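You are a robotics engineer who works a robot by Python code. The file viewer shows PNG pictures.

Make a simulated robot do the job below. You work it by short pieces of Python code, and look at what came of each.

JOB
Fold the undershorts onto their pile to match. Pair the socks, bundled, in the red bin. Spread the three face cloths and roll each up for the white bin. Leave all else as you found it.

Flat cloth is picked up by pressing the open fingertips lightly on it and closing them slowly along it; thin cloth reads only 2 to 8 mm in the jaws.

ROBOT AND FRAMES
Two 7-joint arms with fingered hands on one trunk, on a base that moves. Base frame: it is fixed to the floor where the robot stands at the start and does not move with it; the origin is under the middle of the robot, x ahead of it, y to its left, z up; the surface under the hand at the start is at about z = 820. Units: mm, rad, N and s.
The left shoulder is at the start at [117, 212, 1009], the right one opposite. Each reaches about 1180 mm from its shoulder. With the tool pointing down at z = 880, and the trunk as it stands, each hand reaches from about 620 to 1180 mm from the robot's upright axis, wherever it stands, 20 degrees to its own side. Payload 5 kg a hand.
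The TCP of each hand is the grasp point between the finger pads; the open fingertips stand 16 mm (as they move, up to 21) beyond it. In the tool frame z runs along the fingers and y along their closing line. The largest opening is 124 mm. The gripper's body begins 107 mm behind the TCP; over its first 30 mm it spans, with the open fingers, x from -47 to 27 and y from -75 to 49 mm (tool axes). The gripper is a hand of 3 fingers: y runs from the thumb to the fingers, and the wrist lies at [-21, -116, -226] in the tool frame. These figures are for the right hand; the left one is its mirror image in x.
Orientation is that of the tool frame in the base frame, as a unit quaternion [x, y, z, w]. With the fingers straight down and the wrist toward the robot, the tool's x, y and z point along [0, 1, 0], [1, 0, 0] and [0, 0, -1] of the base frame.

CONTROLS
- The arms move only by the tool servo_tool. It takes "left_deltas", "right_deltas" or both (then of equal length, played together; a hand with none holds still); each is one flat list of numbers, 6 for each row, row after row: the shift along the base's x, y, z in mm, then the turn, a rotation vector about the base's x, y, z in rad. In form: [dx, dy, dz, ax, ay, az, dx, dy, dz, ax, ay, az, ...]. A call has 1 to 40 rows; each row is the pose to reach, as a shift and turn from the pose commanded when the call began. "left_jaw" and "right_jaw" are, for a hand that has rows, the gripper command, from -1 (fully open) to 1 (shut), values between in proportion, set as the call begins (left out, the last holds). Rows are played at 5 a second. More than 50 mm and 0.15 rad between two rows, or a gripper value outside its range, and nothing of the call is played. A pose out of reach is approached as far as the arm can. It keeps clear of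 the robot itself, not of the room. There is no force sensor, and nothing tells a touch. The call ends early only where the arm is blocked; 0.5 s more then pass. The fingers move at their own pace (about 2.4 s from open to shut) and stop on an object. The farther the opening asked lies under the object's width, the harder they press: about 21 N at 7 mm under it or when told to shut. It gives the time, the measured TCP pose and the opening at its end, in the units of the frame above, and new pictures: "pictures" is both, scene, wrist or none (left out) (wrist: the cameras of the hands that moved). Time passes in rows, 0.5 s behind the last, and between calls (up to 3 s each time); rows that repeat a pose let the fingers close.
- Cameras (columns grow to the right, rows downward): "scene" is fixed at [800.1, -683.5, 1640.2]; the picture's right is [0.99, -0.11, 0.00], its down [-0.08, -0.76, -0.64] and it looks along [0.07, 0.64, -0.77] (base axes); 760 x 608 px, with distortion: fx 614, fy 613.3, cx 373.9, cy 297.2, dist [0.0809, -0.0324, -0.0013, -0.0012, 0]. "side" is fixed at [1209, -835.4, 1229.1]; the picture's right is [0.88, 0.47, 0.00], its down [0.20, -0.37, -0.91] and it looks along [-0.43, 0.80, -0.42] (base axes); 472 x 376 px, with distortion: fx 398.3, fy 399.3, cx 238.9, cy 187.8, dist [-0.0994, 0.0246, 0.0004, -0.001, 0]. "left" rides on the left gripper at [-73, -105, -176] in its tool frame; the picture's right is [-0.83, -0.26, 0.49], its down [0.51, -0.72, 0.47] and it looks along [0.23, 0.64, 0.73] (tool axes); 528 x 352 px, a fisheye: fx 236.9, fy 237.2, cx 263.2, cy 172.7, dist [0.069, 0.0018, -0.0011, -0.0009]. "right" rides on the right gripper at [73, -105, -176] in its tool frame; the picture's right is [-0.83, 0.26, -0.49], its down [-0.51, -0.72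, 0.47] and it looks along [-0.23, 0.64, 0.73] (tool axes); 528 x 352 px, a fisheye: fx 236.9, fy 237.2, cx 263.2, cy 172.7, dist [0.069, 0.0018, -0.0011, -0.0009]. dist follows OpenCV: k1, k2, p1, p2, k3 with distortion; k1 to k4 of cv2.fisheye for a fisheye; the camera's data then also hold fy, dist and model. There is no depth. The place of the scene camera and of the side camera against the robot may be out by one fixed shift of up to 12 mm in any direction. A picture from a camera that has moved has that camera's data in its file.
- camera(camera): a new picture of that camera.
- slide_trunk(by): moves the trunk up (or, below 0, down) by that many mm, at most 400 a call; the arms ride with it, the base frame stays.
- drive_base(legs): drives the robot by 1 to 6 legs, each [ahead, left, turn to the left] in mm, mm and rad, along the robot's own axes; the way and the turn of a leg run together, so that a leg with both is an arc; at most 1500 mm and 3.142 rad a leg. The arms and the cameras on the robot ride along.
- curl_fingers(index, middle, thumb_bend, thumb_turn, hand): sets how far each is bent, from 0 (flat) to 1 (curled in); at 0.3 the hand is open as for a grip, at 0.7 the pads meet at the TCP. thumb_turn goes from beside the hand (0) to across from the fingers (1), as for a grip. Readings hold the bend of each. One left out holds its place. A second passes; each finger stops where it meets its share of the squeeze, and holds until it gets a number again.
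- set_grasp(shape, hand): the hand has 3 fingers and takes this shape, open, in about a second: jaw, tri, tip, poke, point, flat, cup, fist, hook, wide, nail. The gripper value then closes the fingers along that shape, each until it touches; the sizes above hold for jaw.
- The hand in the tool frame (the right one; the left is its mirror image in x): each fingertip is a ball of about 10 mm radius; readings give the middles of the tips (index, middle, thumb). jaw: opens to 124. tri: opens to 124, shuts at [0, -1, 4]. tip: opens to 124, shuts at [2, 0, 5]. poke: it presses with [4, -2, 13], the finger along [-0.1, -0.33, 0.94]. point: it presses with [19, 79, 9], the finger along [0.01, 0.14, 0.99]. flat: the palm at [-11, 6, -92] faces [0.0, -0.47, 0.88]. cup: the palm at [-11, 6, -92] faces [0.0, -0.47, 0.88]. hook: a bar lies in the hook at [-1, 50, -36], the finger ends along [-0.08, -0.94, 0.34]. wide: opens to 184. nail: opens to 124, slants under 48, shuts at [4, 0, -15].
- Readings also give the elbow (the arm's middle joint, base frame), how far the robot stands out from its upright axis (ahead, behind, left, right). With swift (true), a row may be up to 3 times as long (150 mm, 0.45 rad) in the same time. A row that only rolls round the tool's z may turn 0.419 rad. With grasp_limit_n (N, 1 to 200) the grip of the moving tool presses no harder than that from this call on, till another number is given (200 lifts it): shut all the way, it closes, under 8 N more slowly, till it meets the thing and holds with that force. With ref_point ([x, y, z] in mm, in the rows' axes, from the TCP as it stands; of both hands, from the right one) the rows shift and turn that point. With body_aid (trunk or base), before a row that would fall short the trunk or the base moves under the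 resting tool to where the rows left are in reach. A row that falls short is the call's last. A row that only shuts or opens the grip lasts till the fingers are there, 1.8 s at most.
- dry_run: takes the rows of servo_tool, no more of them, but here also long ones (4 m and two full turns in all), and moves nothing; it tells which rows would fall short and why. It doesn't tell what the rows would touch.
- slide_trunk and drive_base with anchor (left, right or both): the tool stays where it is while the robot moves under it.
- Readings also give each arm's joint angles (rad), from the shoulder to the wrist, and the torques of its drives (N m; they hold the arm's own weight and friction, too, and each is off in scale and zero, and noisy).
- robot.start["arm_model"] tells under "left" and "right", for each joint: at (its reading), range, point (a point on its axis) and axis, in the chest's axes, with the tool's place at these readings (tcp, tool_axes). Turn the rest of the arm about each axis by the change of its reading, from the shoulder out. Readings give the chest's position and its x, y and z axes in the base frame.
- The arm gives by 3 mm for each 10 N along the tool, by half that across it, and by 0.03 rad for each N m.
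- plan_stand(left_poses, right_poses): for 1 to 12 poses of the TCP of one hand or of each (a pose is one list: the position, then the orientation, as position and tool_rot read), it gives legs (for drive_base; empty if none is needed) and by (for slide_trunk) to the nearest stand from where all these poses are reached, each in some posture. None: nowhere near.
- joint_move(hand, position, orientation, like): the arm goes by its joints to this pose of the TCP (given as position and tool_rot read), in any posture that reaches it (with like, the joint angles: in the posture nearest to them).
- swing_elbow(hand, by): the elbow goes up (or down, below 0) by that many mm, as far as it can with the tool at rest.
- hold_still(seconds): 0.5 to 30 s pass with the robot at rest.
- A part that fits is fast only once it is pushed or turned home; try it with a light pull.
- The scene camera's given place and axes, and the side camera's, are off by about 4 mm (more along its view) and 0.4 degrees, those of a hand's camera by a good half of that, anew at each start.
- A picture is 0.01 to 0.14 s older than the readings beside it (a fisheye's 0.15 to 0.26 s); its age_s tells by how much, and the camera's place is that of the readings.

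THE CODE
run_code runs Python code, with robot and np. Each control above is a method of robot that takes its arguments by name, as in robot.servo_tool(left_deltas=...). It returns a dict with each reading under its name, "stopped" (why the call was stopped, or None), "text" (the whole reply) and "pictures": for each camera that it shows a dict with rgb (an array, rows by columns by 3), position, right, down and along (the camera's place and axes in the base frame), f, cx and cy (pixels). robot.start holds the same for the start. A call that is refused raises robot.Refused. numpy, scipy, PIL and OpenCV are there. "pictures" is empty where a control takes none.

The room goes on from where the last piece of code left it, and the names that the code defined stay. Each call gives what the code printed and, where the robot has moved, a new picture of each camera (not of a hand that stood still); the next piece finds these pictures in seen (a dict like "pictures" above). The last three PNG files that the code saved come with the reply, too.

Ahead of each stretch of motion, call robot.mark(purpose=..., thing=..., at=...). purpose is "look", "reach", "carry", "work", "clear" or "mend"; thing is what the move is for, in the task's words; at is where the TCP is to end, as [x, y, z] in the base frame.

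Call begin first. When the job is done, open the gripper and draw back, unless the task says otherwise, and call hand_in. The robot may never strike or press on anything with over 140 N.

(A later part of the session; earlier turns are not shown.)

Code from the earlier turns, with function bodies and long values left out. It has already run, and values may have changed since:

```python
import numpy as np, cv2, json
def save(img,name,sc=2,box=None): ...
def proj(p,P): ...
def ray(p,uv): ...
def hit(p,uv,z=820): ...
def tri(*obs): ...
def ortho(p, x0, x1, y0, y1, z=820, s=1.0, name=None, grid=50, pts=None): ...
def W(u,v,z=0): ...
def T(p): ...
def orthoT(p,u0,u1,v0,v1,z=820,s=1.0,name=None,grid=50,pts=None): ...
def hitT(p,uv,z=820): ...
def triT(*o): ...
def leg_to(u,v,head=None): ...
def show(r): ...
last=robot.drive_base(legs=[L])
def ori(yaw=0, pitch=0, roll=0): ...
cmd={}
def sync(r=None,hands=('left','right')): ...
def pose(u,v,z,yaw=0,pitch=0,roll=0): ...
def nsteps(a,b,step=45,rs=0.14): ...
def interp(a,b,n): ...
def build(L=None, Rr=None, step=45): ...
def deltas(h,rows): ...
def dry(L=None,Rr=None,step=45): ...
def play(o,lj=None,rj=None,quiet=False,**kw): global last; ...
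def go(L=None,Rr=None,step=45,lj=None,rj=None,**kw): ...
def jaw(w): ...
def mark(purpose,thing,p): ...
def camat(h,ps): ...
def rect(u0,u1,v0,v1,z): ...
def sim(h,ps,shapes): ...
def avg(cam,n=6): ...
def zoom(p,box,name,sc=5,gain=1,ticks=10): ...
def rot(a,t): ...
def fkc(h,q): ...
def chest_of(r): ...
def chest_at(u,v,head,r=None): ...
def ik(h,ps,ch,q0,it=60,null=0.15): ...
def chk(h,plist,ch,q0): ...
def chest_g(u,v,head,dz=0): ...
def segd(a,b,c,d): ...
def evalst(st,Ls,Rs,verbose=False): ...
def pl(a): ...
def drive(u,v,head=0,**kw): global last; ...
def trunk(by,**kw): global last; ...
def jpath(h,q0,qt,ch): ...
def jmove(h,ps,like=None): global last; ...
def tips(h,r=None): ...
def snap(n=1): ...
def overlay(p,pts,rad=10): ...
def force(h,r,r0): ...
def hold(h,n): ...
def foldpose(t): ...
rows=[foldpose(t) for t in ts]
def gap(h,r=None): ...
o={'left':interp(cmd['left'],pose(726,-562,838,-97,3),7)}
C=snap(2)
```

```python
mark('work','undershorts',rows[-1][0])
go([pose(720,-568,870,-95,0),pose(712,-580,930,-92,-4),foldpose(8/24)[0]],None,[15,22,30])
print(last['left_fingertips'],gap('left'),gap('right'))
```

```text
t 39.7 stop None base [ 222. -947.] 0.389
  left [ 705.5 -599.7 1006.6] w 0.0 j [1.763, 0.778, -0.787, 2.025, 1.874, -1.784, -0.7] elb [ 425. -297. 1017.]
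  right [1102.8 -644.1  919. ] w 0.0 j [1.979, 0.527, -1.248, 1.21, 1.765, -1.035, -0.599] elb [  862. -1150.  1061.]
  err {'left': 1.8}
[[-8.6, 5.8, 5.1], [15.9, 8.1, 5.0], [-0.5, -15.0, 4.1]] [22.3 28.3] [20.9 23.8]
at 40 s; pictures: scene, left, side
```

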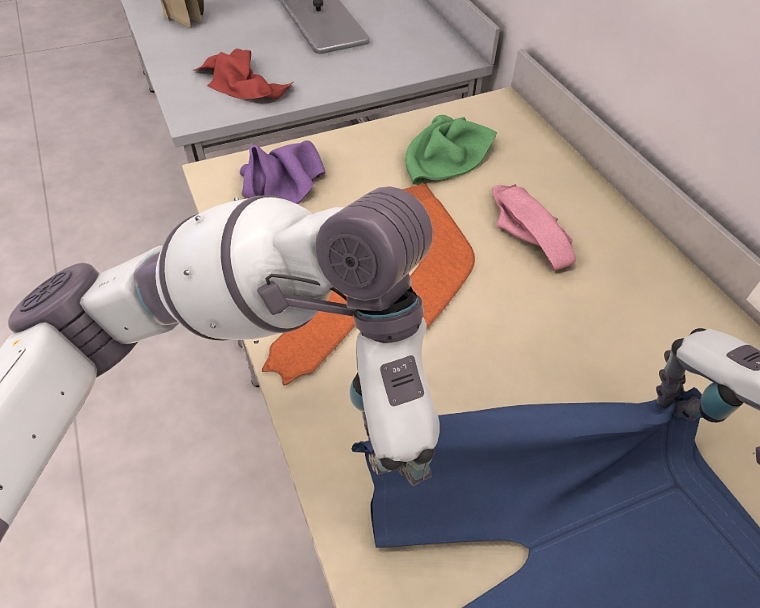

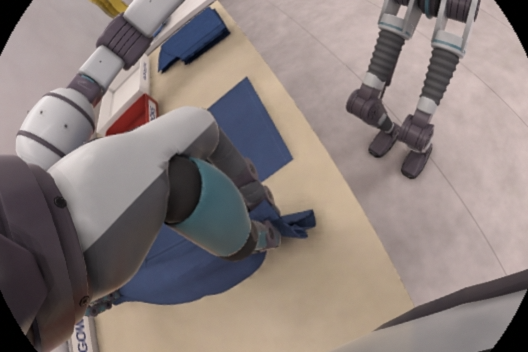

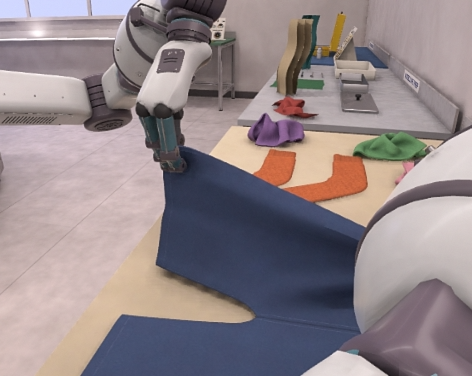

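```python
rows=[foldpose(t) for t in np.r_[np.arange(8,23,1.0)/24]]
o={'left':[a for a,b in rows],'right':[b for a,b in rows]}
play(o,grasp_limit_n=12)
print(gap('left'),gap('right'))
C=snap(2)
orthoT(C['right'],600,1250,-1100,-550,z=826,name='a.png',s=1.5)
orthoT(C['left'],600,1250,-1100,-550,z=826,name='b.png',s=1.5)
```

```text
t 45.5 stop None base [ 222. -947.] 0.389
  left [ 705.2 -949.8  898.1] w 0.0 j [1.99, 0.136, -1.377, 2.032, 1.511, -1.599, -0.082] elb [ 654. -517. 1054.]
  right [1103.3 -834.6  874.3] w 0.0 j [1.616, 0.899, -0.967, 1.431, 2.129, -0.888, -1.035] elb [  789. -1336.   981.]
  err {'left': 2.9, 'right': 0.8}
[21.5 26.7] [20.6 25.2]
at 46 s; pictures: scene, right, left, side, a.png, b.png
```

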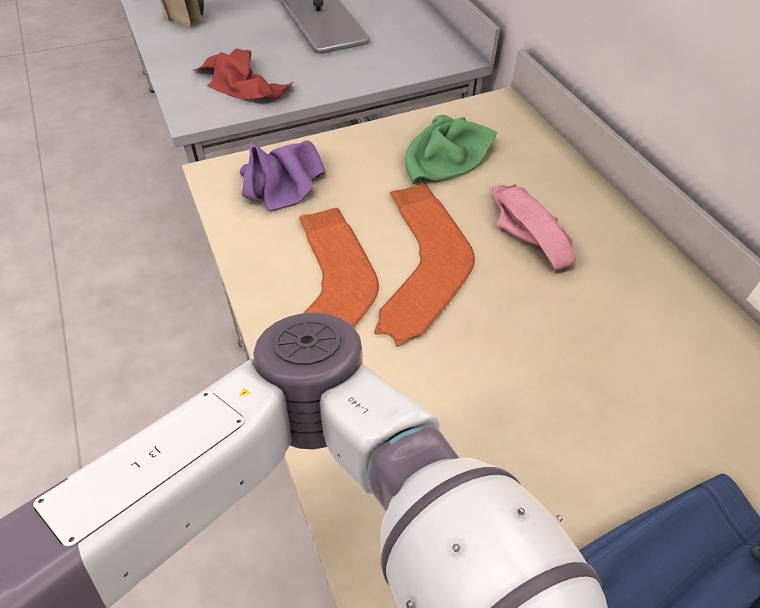

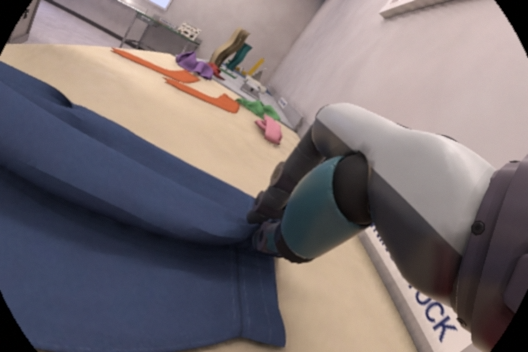

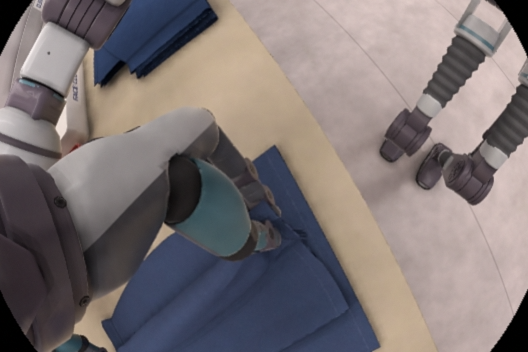

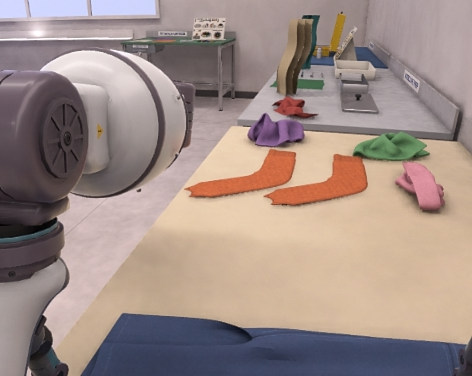

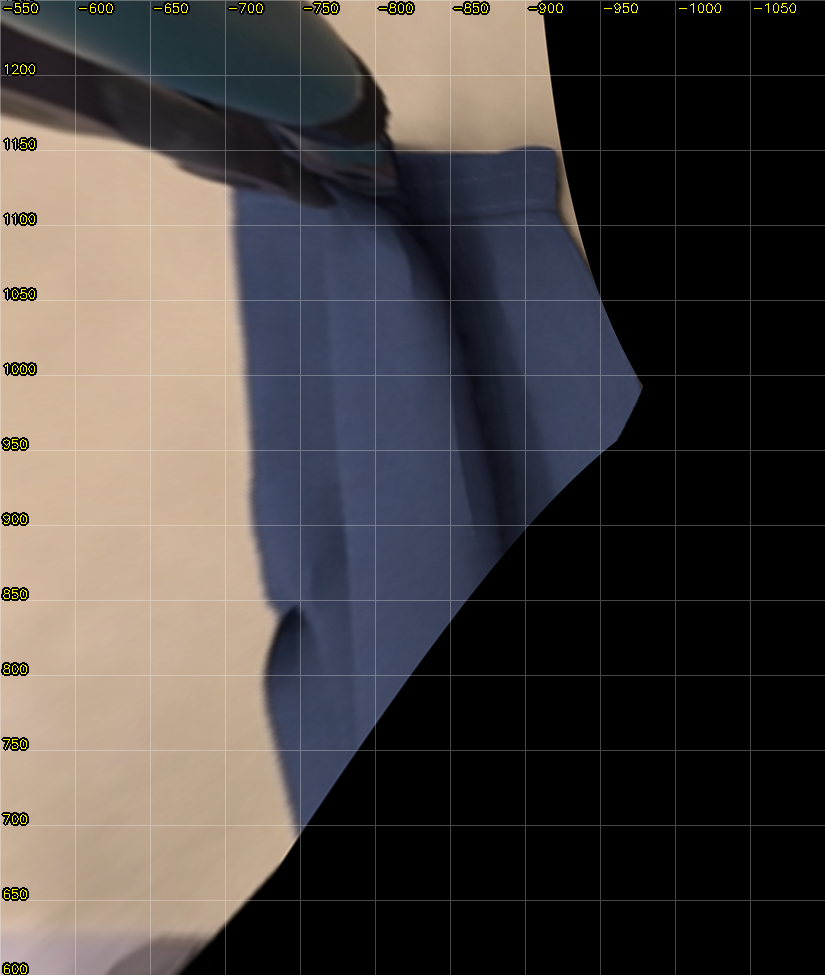

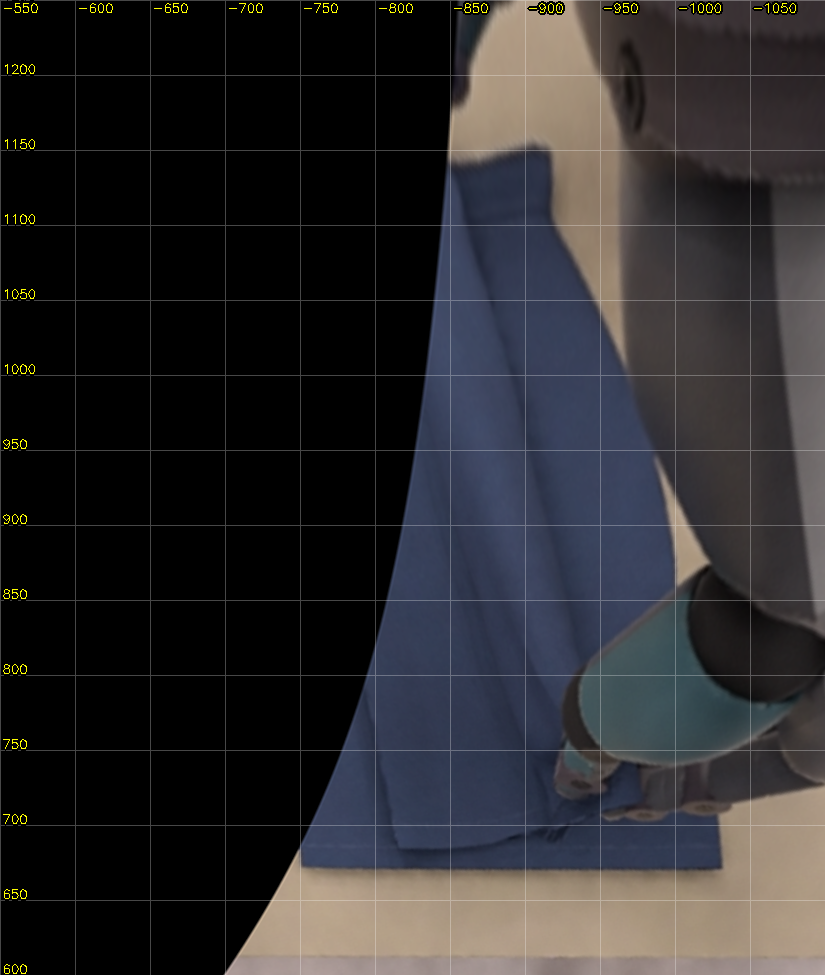

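```python
C=snap(6)
zoom(C['left'],(90,130,400,352),'a.png',4.5,2.2)
zoom(C['right'],(0,50,310,352),'b.png',4,2.0)
zoom(C['side'],(60,290,472,376),'c.png',3.5,2.0)
```

```text
at 46 s; pictures: a.png, b.png, c.png
```

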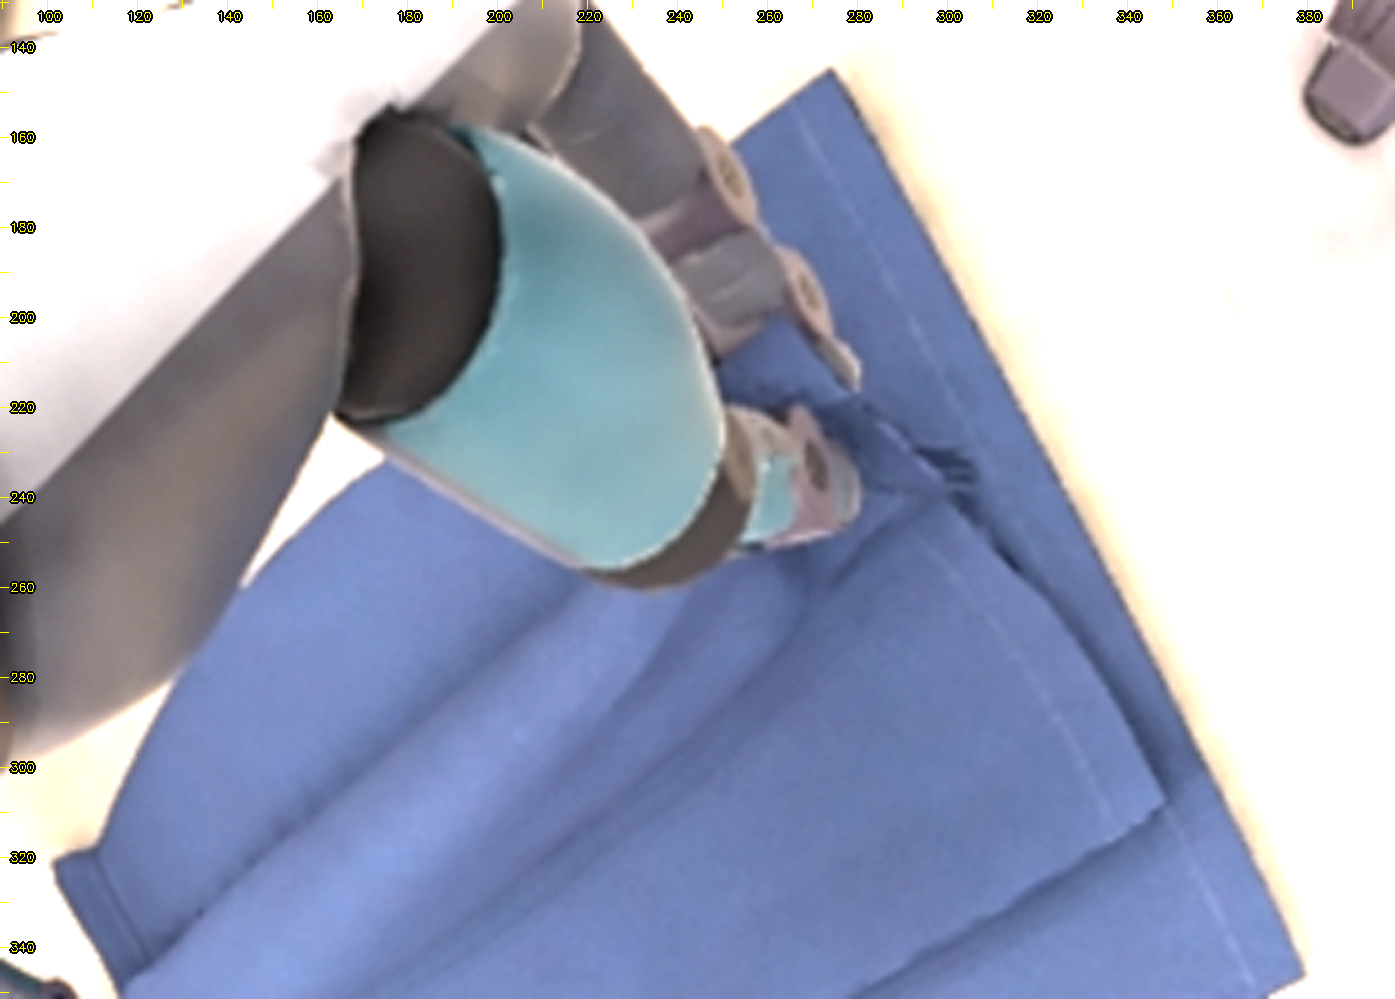

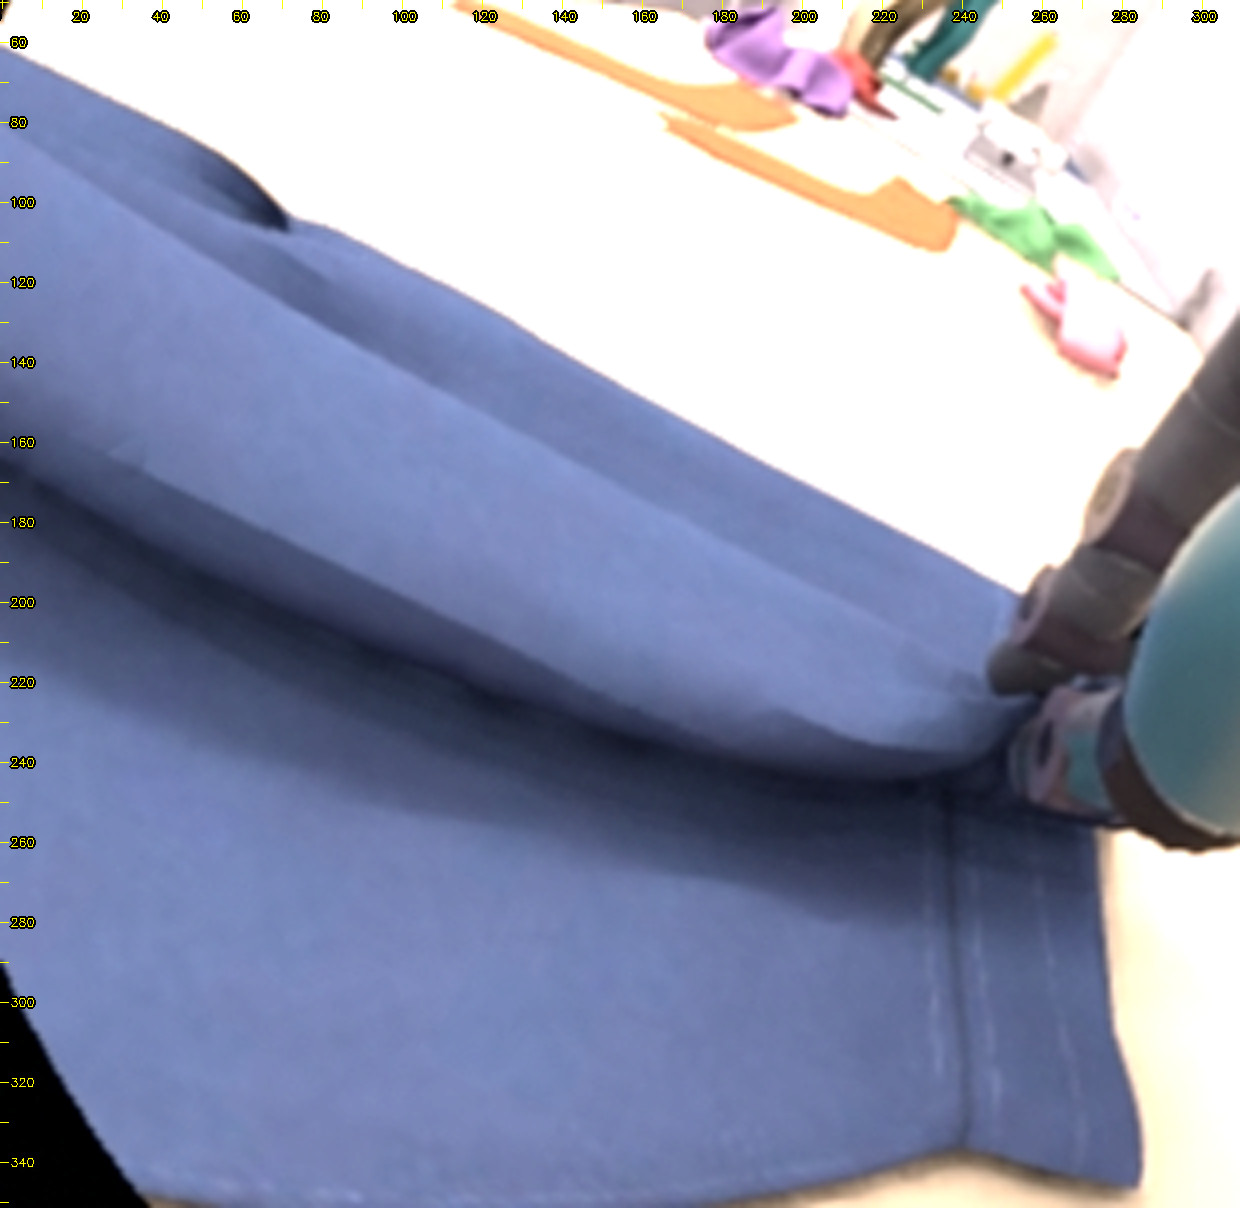

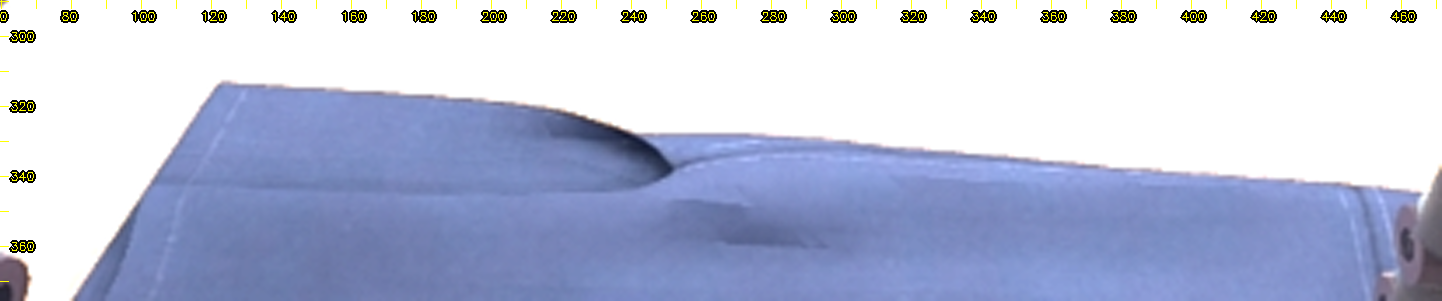

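```python
print(triT((C['scene'],(377,547)),(C['side'],(157,265))))
print(triT((C['left'],(347.5,308)),(C['side'],(103,342))))
print(hitT(C['left'],(347.5,308),826),hitT(C['side'],(103,342),826))
print(triT((C['left'],(379,346)),(C['side'],(122,313))))
print(triT((C['right'],(71,106)),(C['side'],(251,338))))
print(hitT(C['left'],(274,145),822))
for t in tips('left'): print(T(t))
orthoT(C['side'],600,1250,-1100,-550,z=826,name='a.png',s=1.5)
zoom(C['scene'],(560,460,760,608),'b.png',5,2.0)
```

```text
(array([ 678.7, -642. ,  834.9]), [0.4, 0.4])
(array([ 681.8, -825.1,  847.3]), [0.6, 0.6])
[ 686.2 -815.8  826. ] [ 668.3 -808.   826. ]
(array([ 672.1, -756.8,  832.4]), [0.5, 0.5])
(array([ 861.6, -772.1,  841.3]), [1.0, 1.0])
[  672.4 -1032.    822. ]
[ 697.44 -952.24  891.67]
[ 720.53 -953.97  890.02]
[ 705.6  -933.94  899.46]
at 46 s; pictures: a.png, b.png
```

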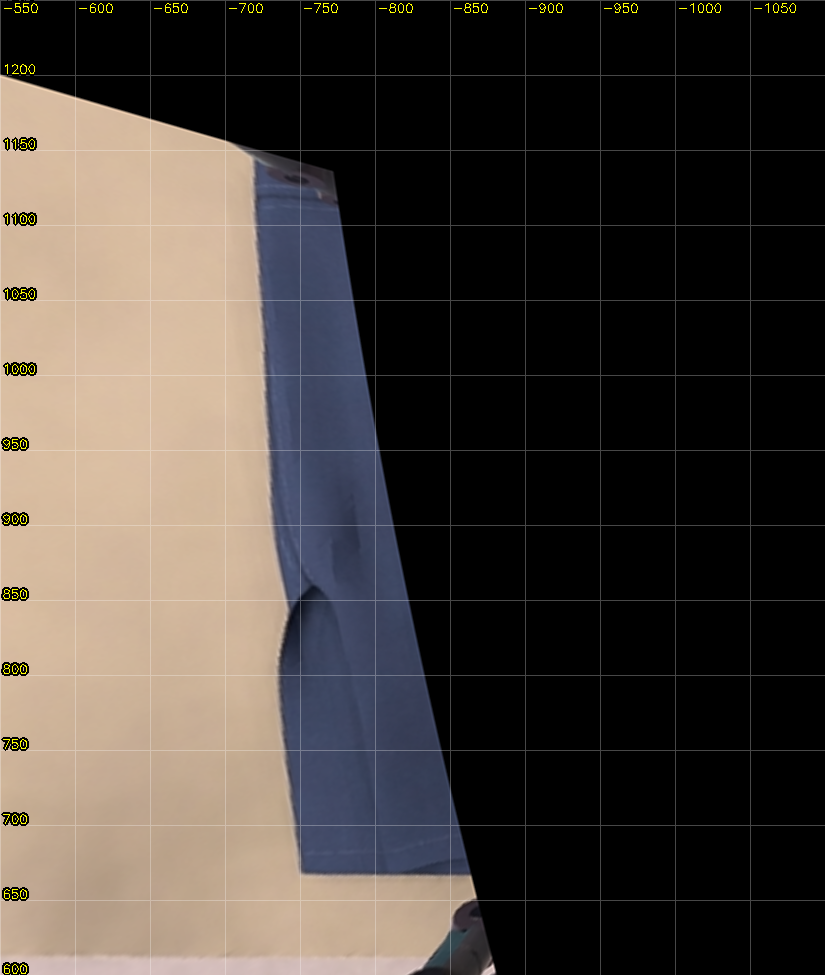

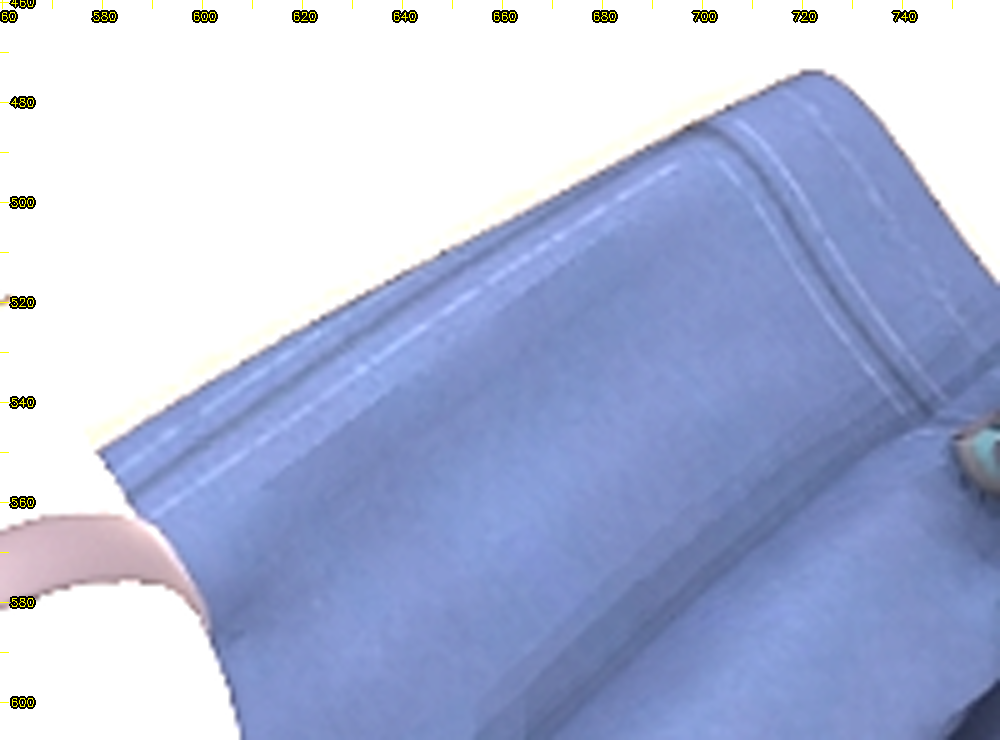

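```python
mark('mend','undershorts',pose(703,-900,848))
go([pose(704,-850,970,-90,-20),pose(703,-770,1005,-90,-16),pose(703,-715,1005,-90,-14)],[pose(1103,-800,910,88,24),pose(1102,-755,932,88,18),pose(1102,-725,938,88,16)],30)
print(gap('left'),gap('right'))
```

```text
t 48.0 stop None base [ 222. -947.] 0.389
  left [ 703.8 -717.5 1004.6] w 0.0 j [1.962, 0.651, -1.049, 2.114, 1.838, -1.637, -0.473] elb [ 495. -327. 1066.]
  right [1102.3 -724.6  937.7] w 0.0 j [1.901, 0.707, -1.147, 1.36, 1.852, -0.998, -0.675] elb [  845. -1236.  1046.]
  err {'left': 2.7, 'right': 0.6}
[21.5 27.4] [20.6 25.2]
at 48 s; pictures: scene, right, left, side
```

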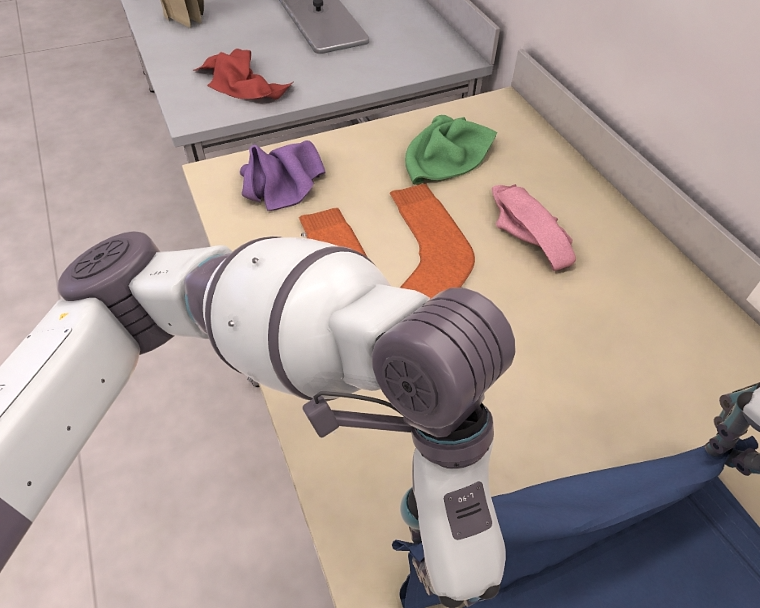

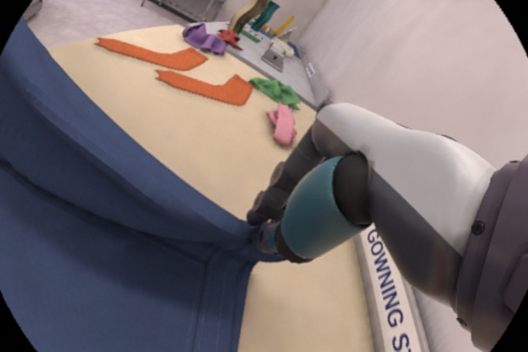

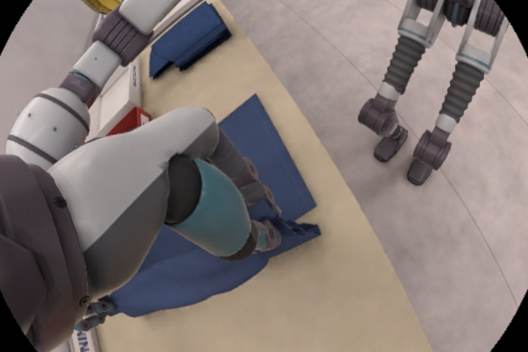

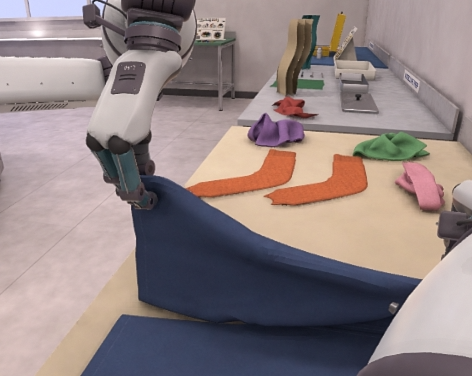

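```python
mark('work','undershorts',pose(703,-912,850))
L=[pose(700,-745,1000,-90,-15),pose(700,-772,985,-90,-17),pose(701,-815,962,-90,-19),pose(702,-855,930,-90,-22),pose(703,-887,893,-90,-25),pose(703,-908,862,-90,-27)]
Rr=[pose(1102,-740,936,88,18),pose(1102,-760,928,88,20),pose(1103,-785,913,88,23),pose(1103,-808,893,88,26),pose(1103,-825,873,88,29),pose(1103,-834,858,88,31)]
go(L,Rr,25)
print(gap('left'),gap('right'))
C=snap(4)
zoom(C['left'],(90,130,400,352),'a.png',4.5,2.2)
orthoT(C['left'],600,1250,-1100,-550,z=826,name='b.png',s=1.5)
orthoT(C['side'],600,1250,-1100,-550,z=826,name='c.png',s=1.5)
```

```text
t 51.3 stop None base [ 222. -947.] 0.389
  left [ 702.2 -909.4  861.9] w 0.0 j [1.937, 0.215, -1.403, 2.073, 1.452, -1.609, -0.122] elb [ 633. -483. 1028.]
  right [1103.  -834.3  857.9] w 0.0 j [1.578, 0.894, -0.949, 1.419, 2.173, -0.873, -1.098] elb [  784. -1335.   970.]
  err {'left': 1.6, 'right': 0.3}
[21.5 27.4] [20.6 25.2]
at 51 s; pictures: scene, right, left, side, a.png, b.png, c.png
```

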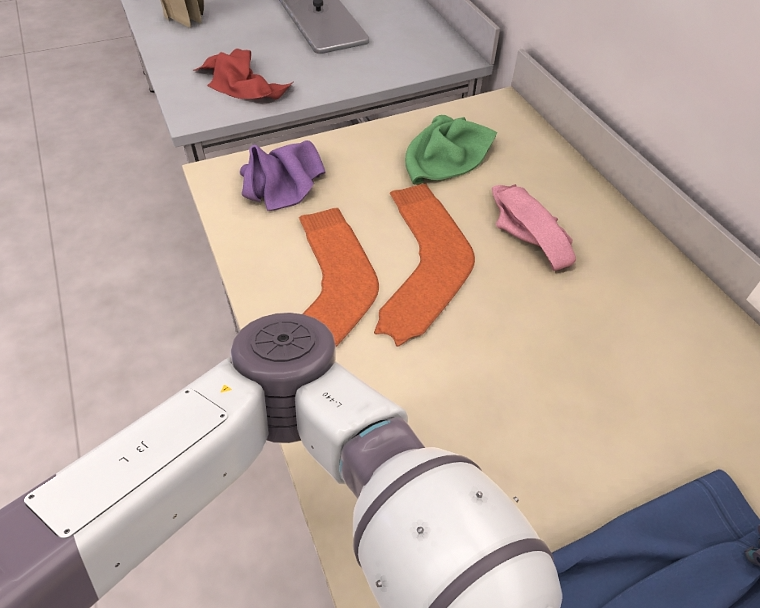

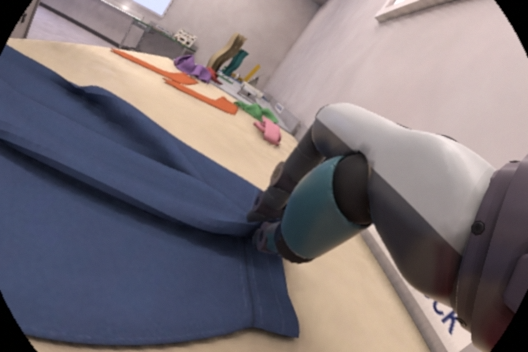

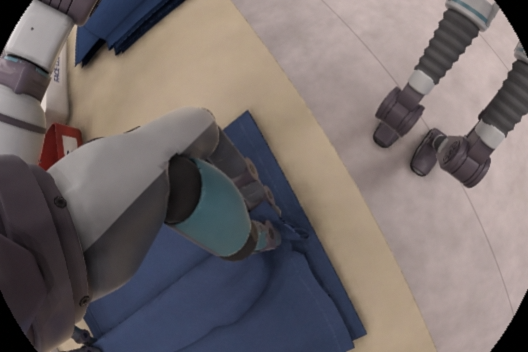

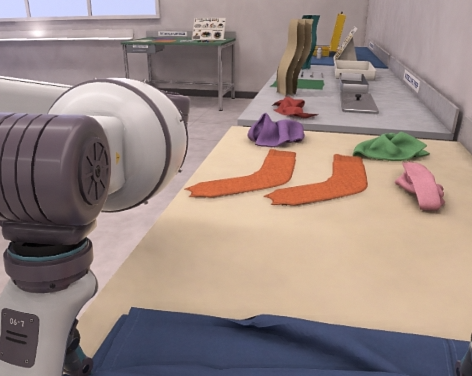

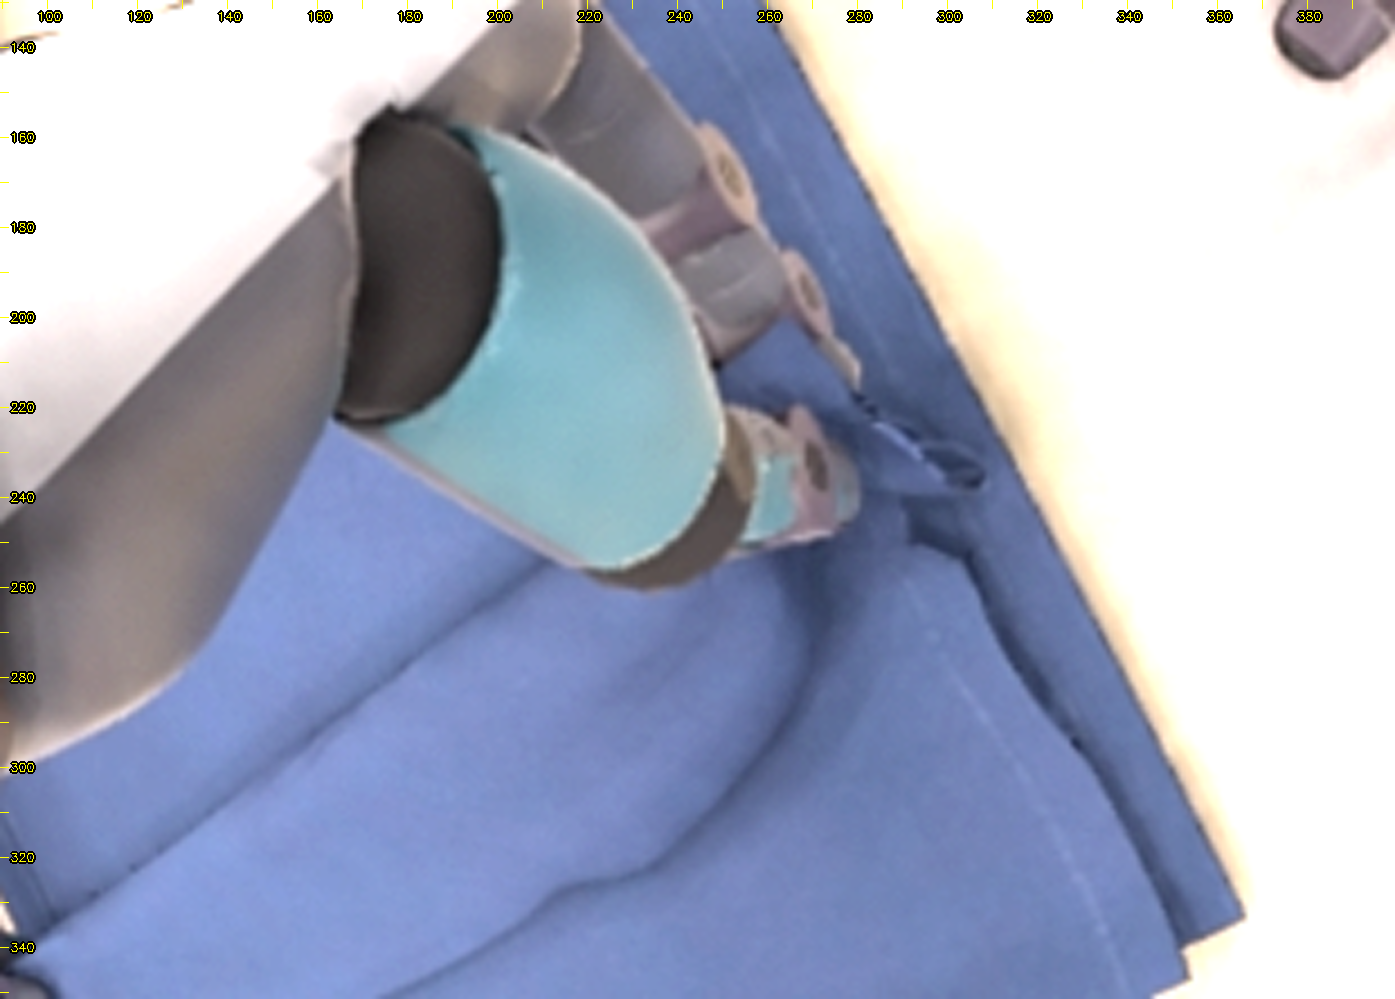

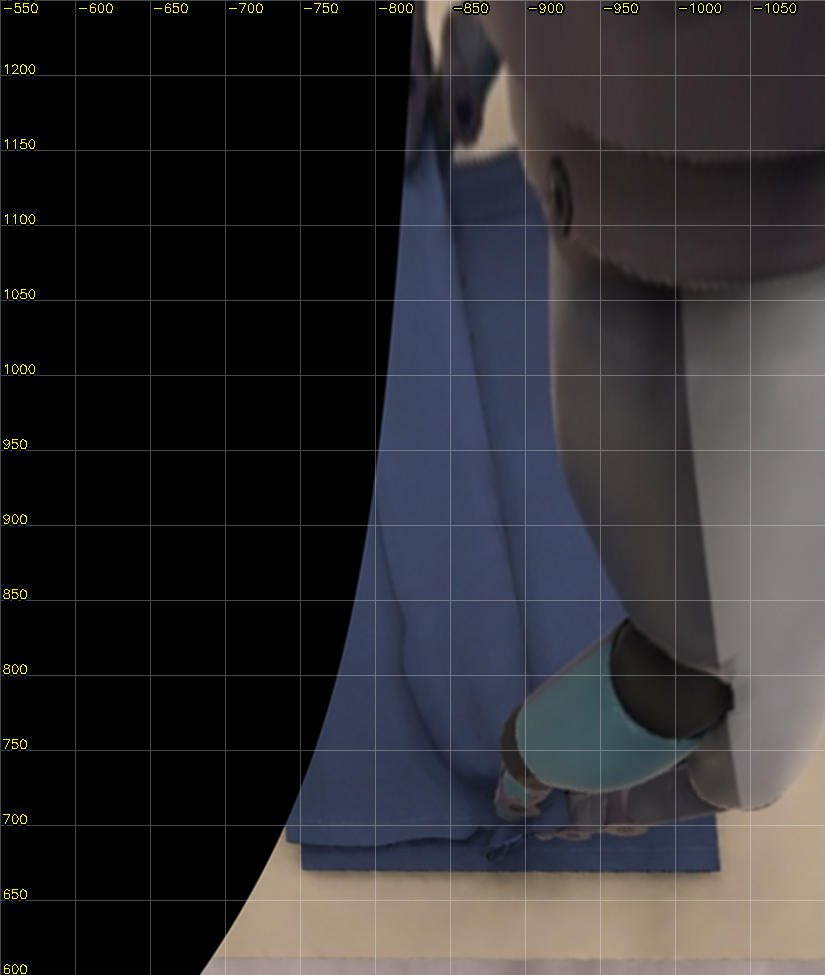

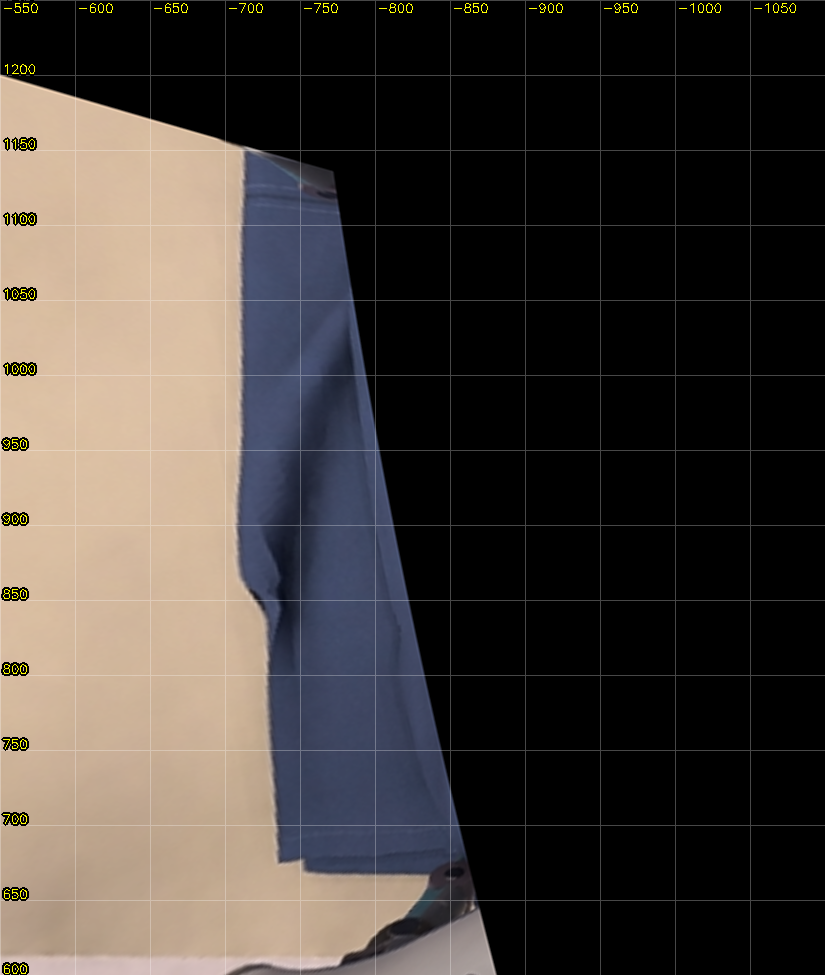

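```python
def tip_pose(u,v,z,tl,yaw=0,pitch=0,roll=0):
    r=ori(yaw,pitch,roll); return (W(u,v,z)-r.apply(np.array(tl,float)),r)
def thumb(w): return [0,-(w/2+11.5),4]
def fing(h,w): return [(4 if h=='left' else -4),w/2+10.5,5]
mark('work','undershorts',pose(695,-1040,850))
L=[pose(695,-920,852,-90,-8),tip_pose(694,-908,840,thumb(5),-90,12)]
Rr=[pose(1104,-836,851,88,10),tip_pose(1107,-824,841,fing('right',0),88,-12)]
go(L,Rr,12)
L=[tip_pose(694,-908,839,thumb(50),-90,14)]; Rr=[tip_pose(1107,-824,840,fing('right',40),88,-14)]
o={'left':interp(cmd['left'],L[0],5),'right':interp(cmd['right'],Rr[0],5)}
play(o,jaw(50),jaw(40))
print([T(t).round(1) for t in tips('left')],[T(t).round(1) for t in tips('right')])
```

```text
t 52.9 stop None base [ 222. -947.] 0.387
  left [ 695.2 -922.   847. ] w 0.0 j [1.597, 0.492, -1.18, 2.162, 1.566, -1.136, -0.466] elb [ 504. -395.  907.]
  right [1103.6 -833.9  848.3] w 0.0 j [1.979, 0.731, -1.346, 1.344, 1.646, -1.271, -0.586] elb [  847. -1248.  1071.]
  err {'left': 1.6, 'right': 1.2}
t 54.6 stop None base [ 222. -947.] 0.389
  left [ 694.  -943.6  851.7] w 51.4 j [1.588, 0.457, -1.182, 2.159, 1.552, -1.117, -0.445] elb [ 515. -412.  898.]
  right [1101.5 -851.3  852.3] w 44.0 j [1.986, 0.752, -1.347, 1.356, 1.642, -1.304, -0.586] elb [  845. -1253.  1076.]
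  err {'left': 1.1, 'right': 1.1}
[array([ 686.2, -977.8,  855.4]), array([ 709.9, -978.5,  855.4]), array([ 694.2, -908.8,  840.1])] [array([1095.5, -820.1,  839.3]), array([1118.4, -820.9,  839.5]), array([1099.8, -882.4,  855.1])]
at 55 s; pictures: scene, right, left, side
```

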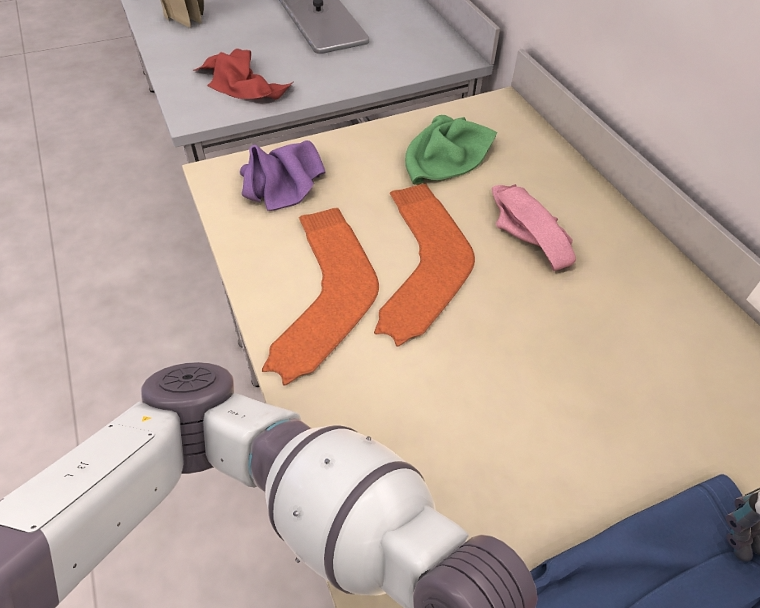

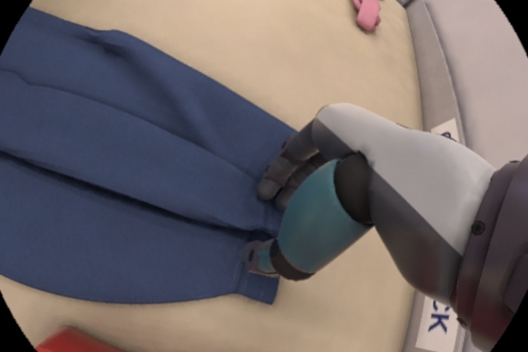

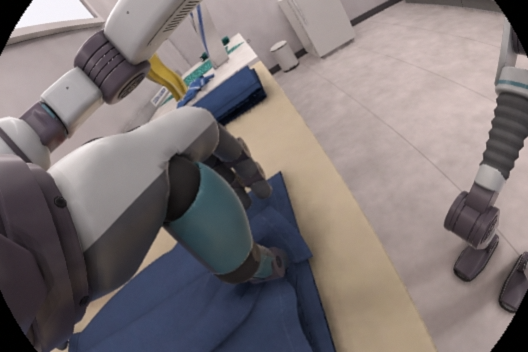

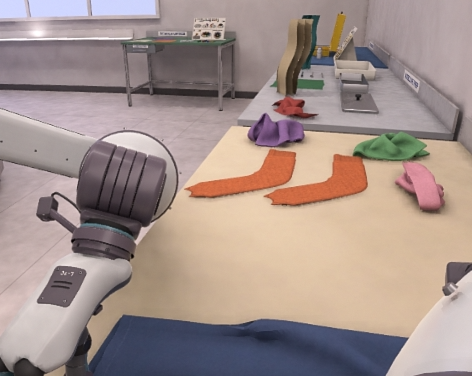

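```python
C=snap(6)
zoom(C['left'],(60,130,370,352),'a.png',4.5,2.2)
zoom(C['right'],(0,0,310,320),'b.png',3.5,2.0)
orthoT(C['right'],700,1250,-1100,-600,z=828,name='c.png',s=1.5)
```

```text
at 55 s; pictures: a.png, b.png, c.png
```

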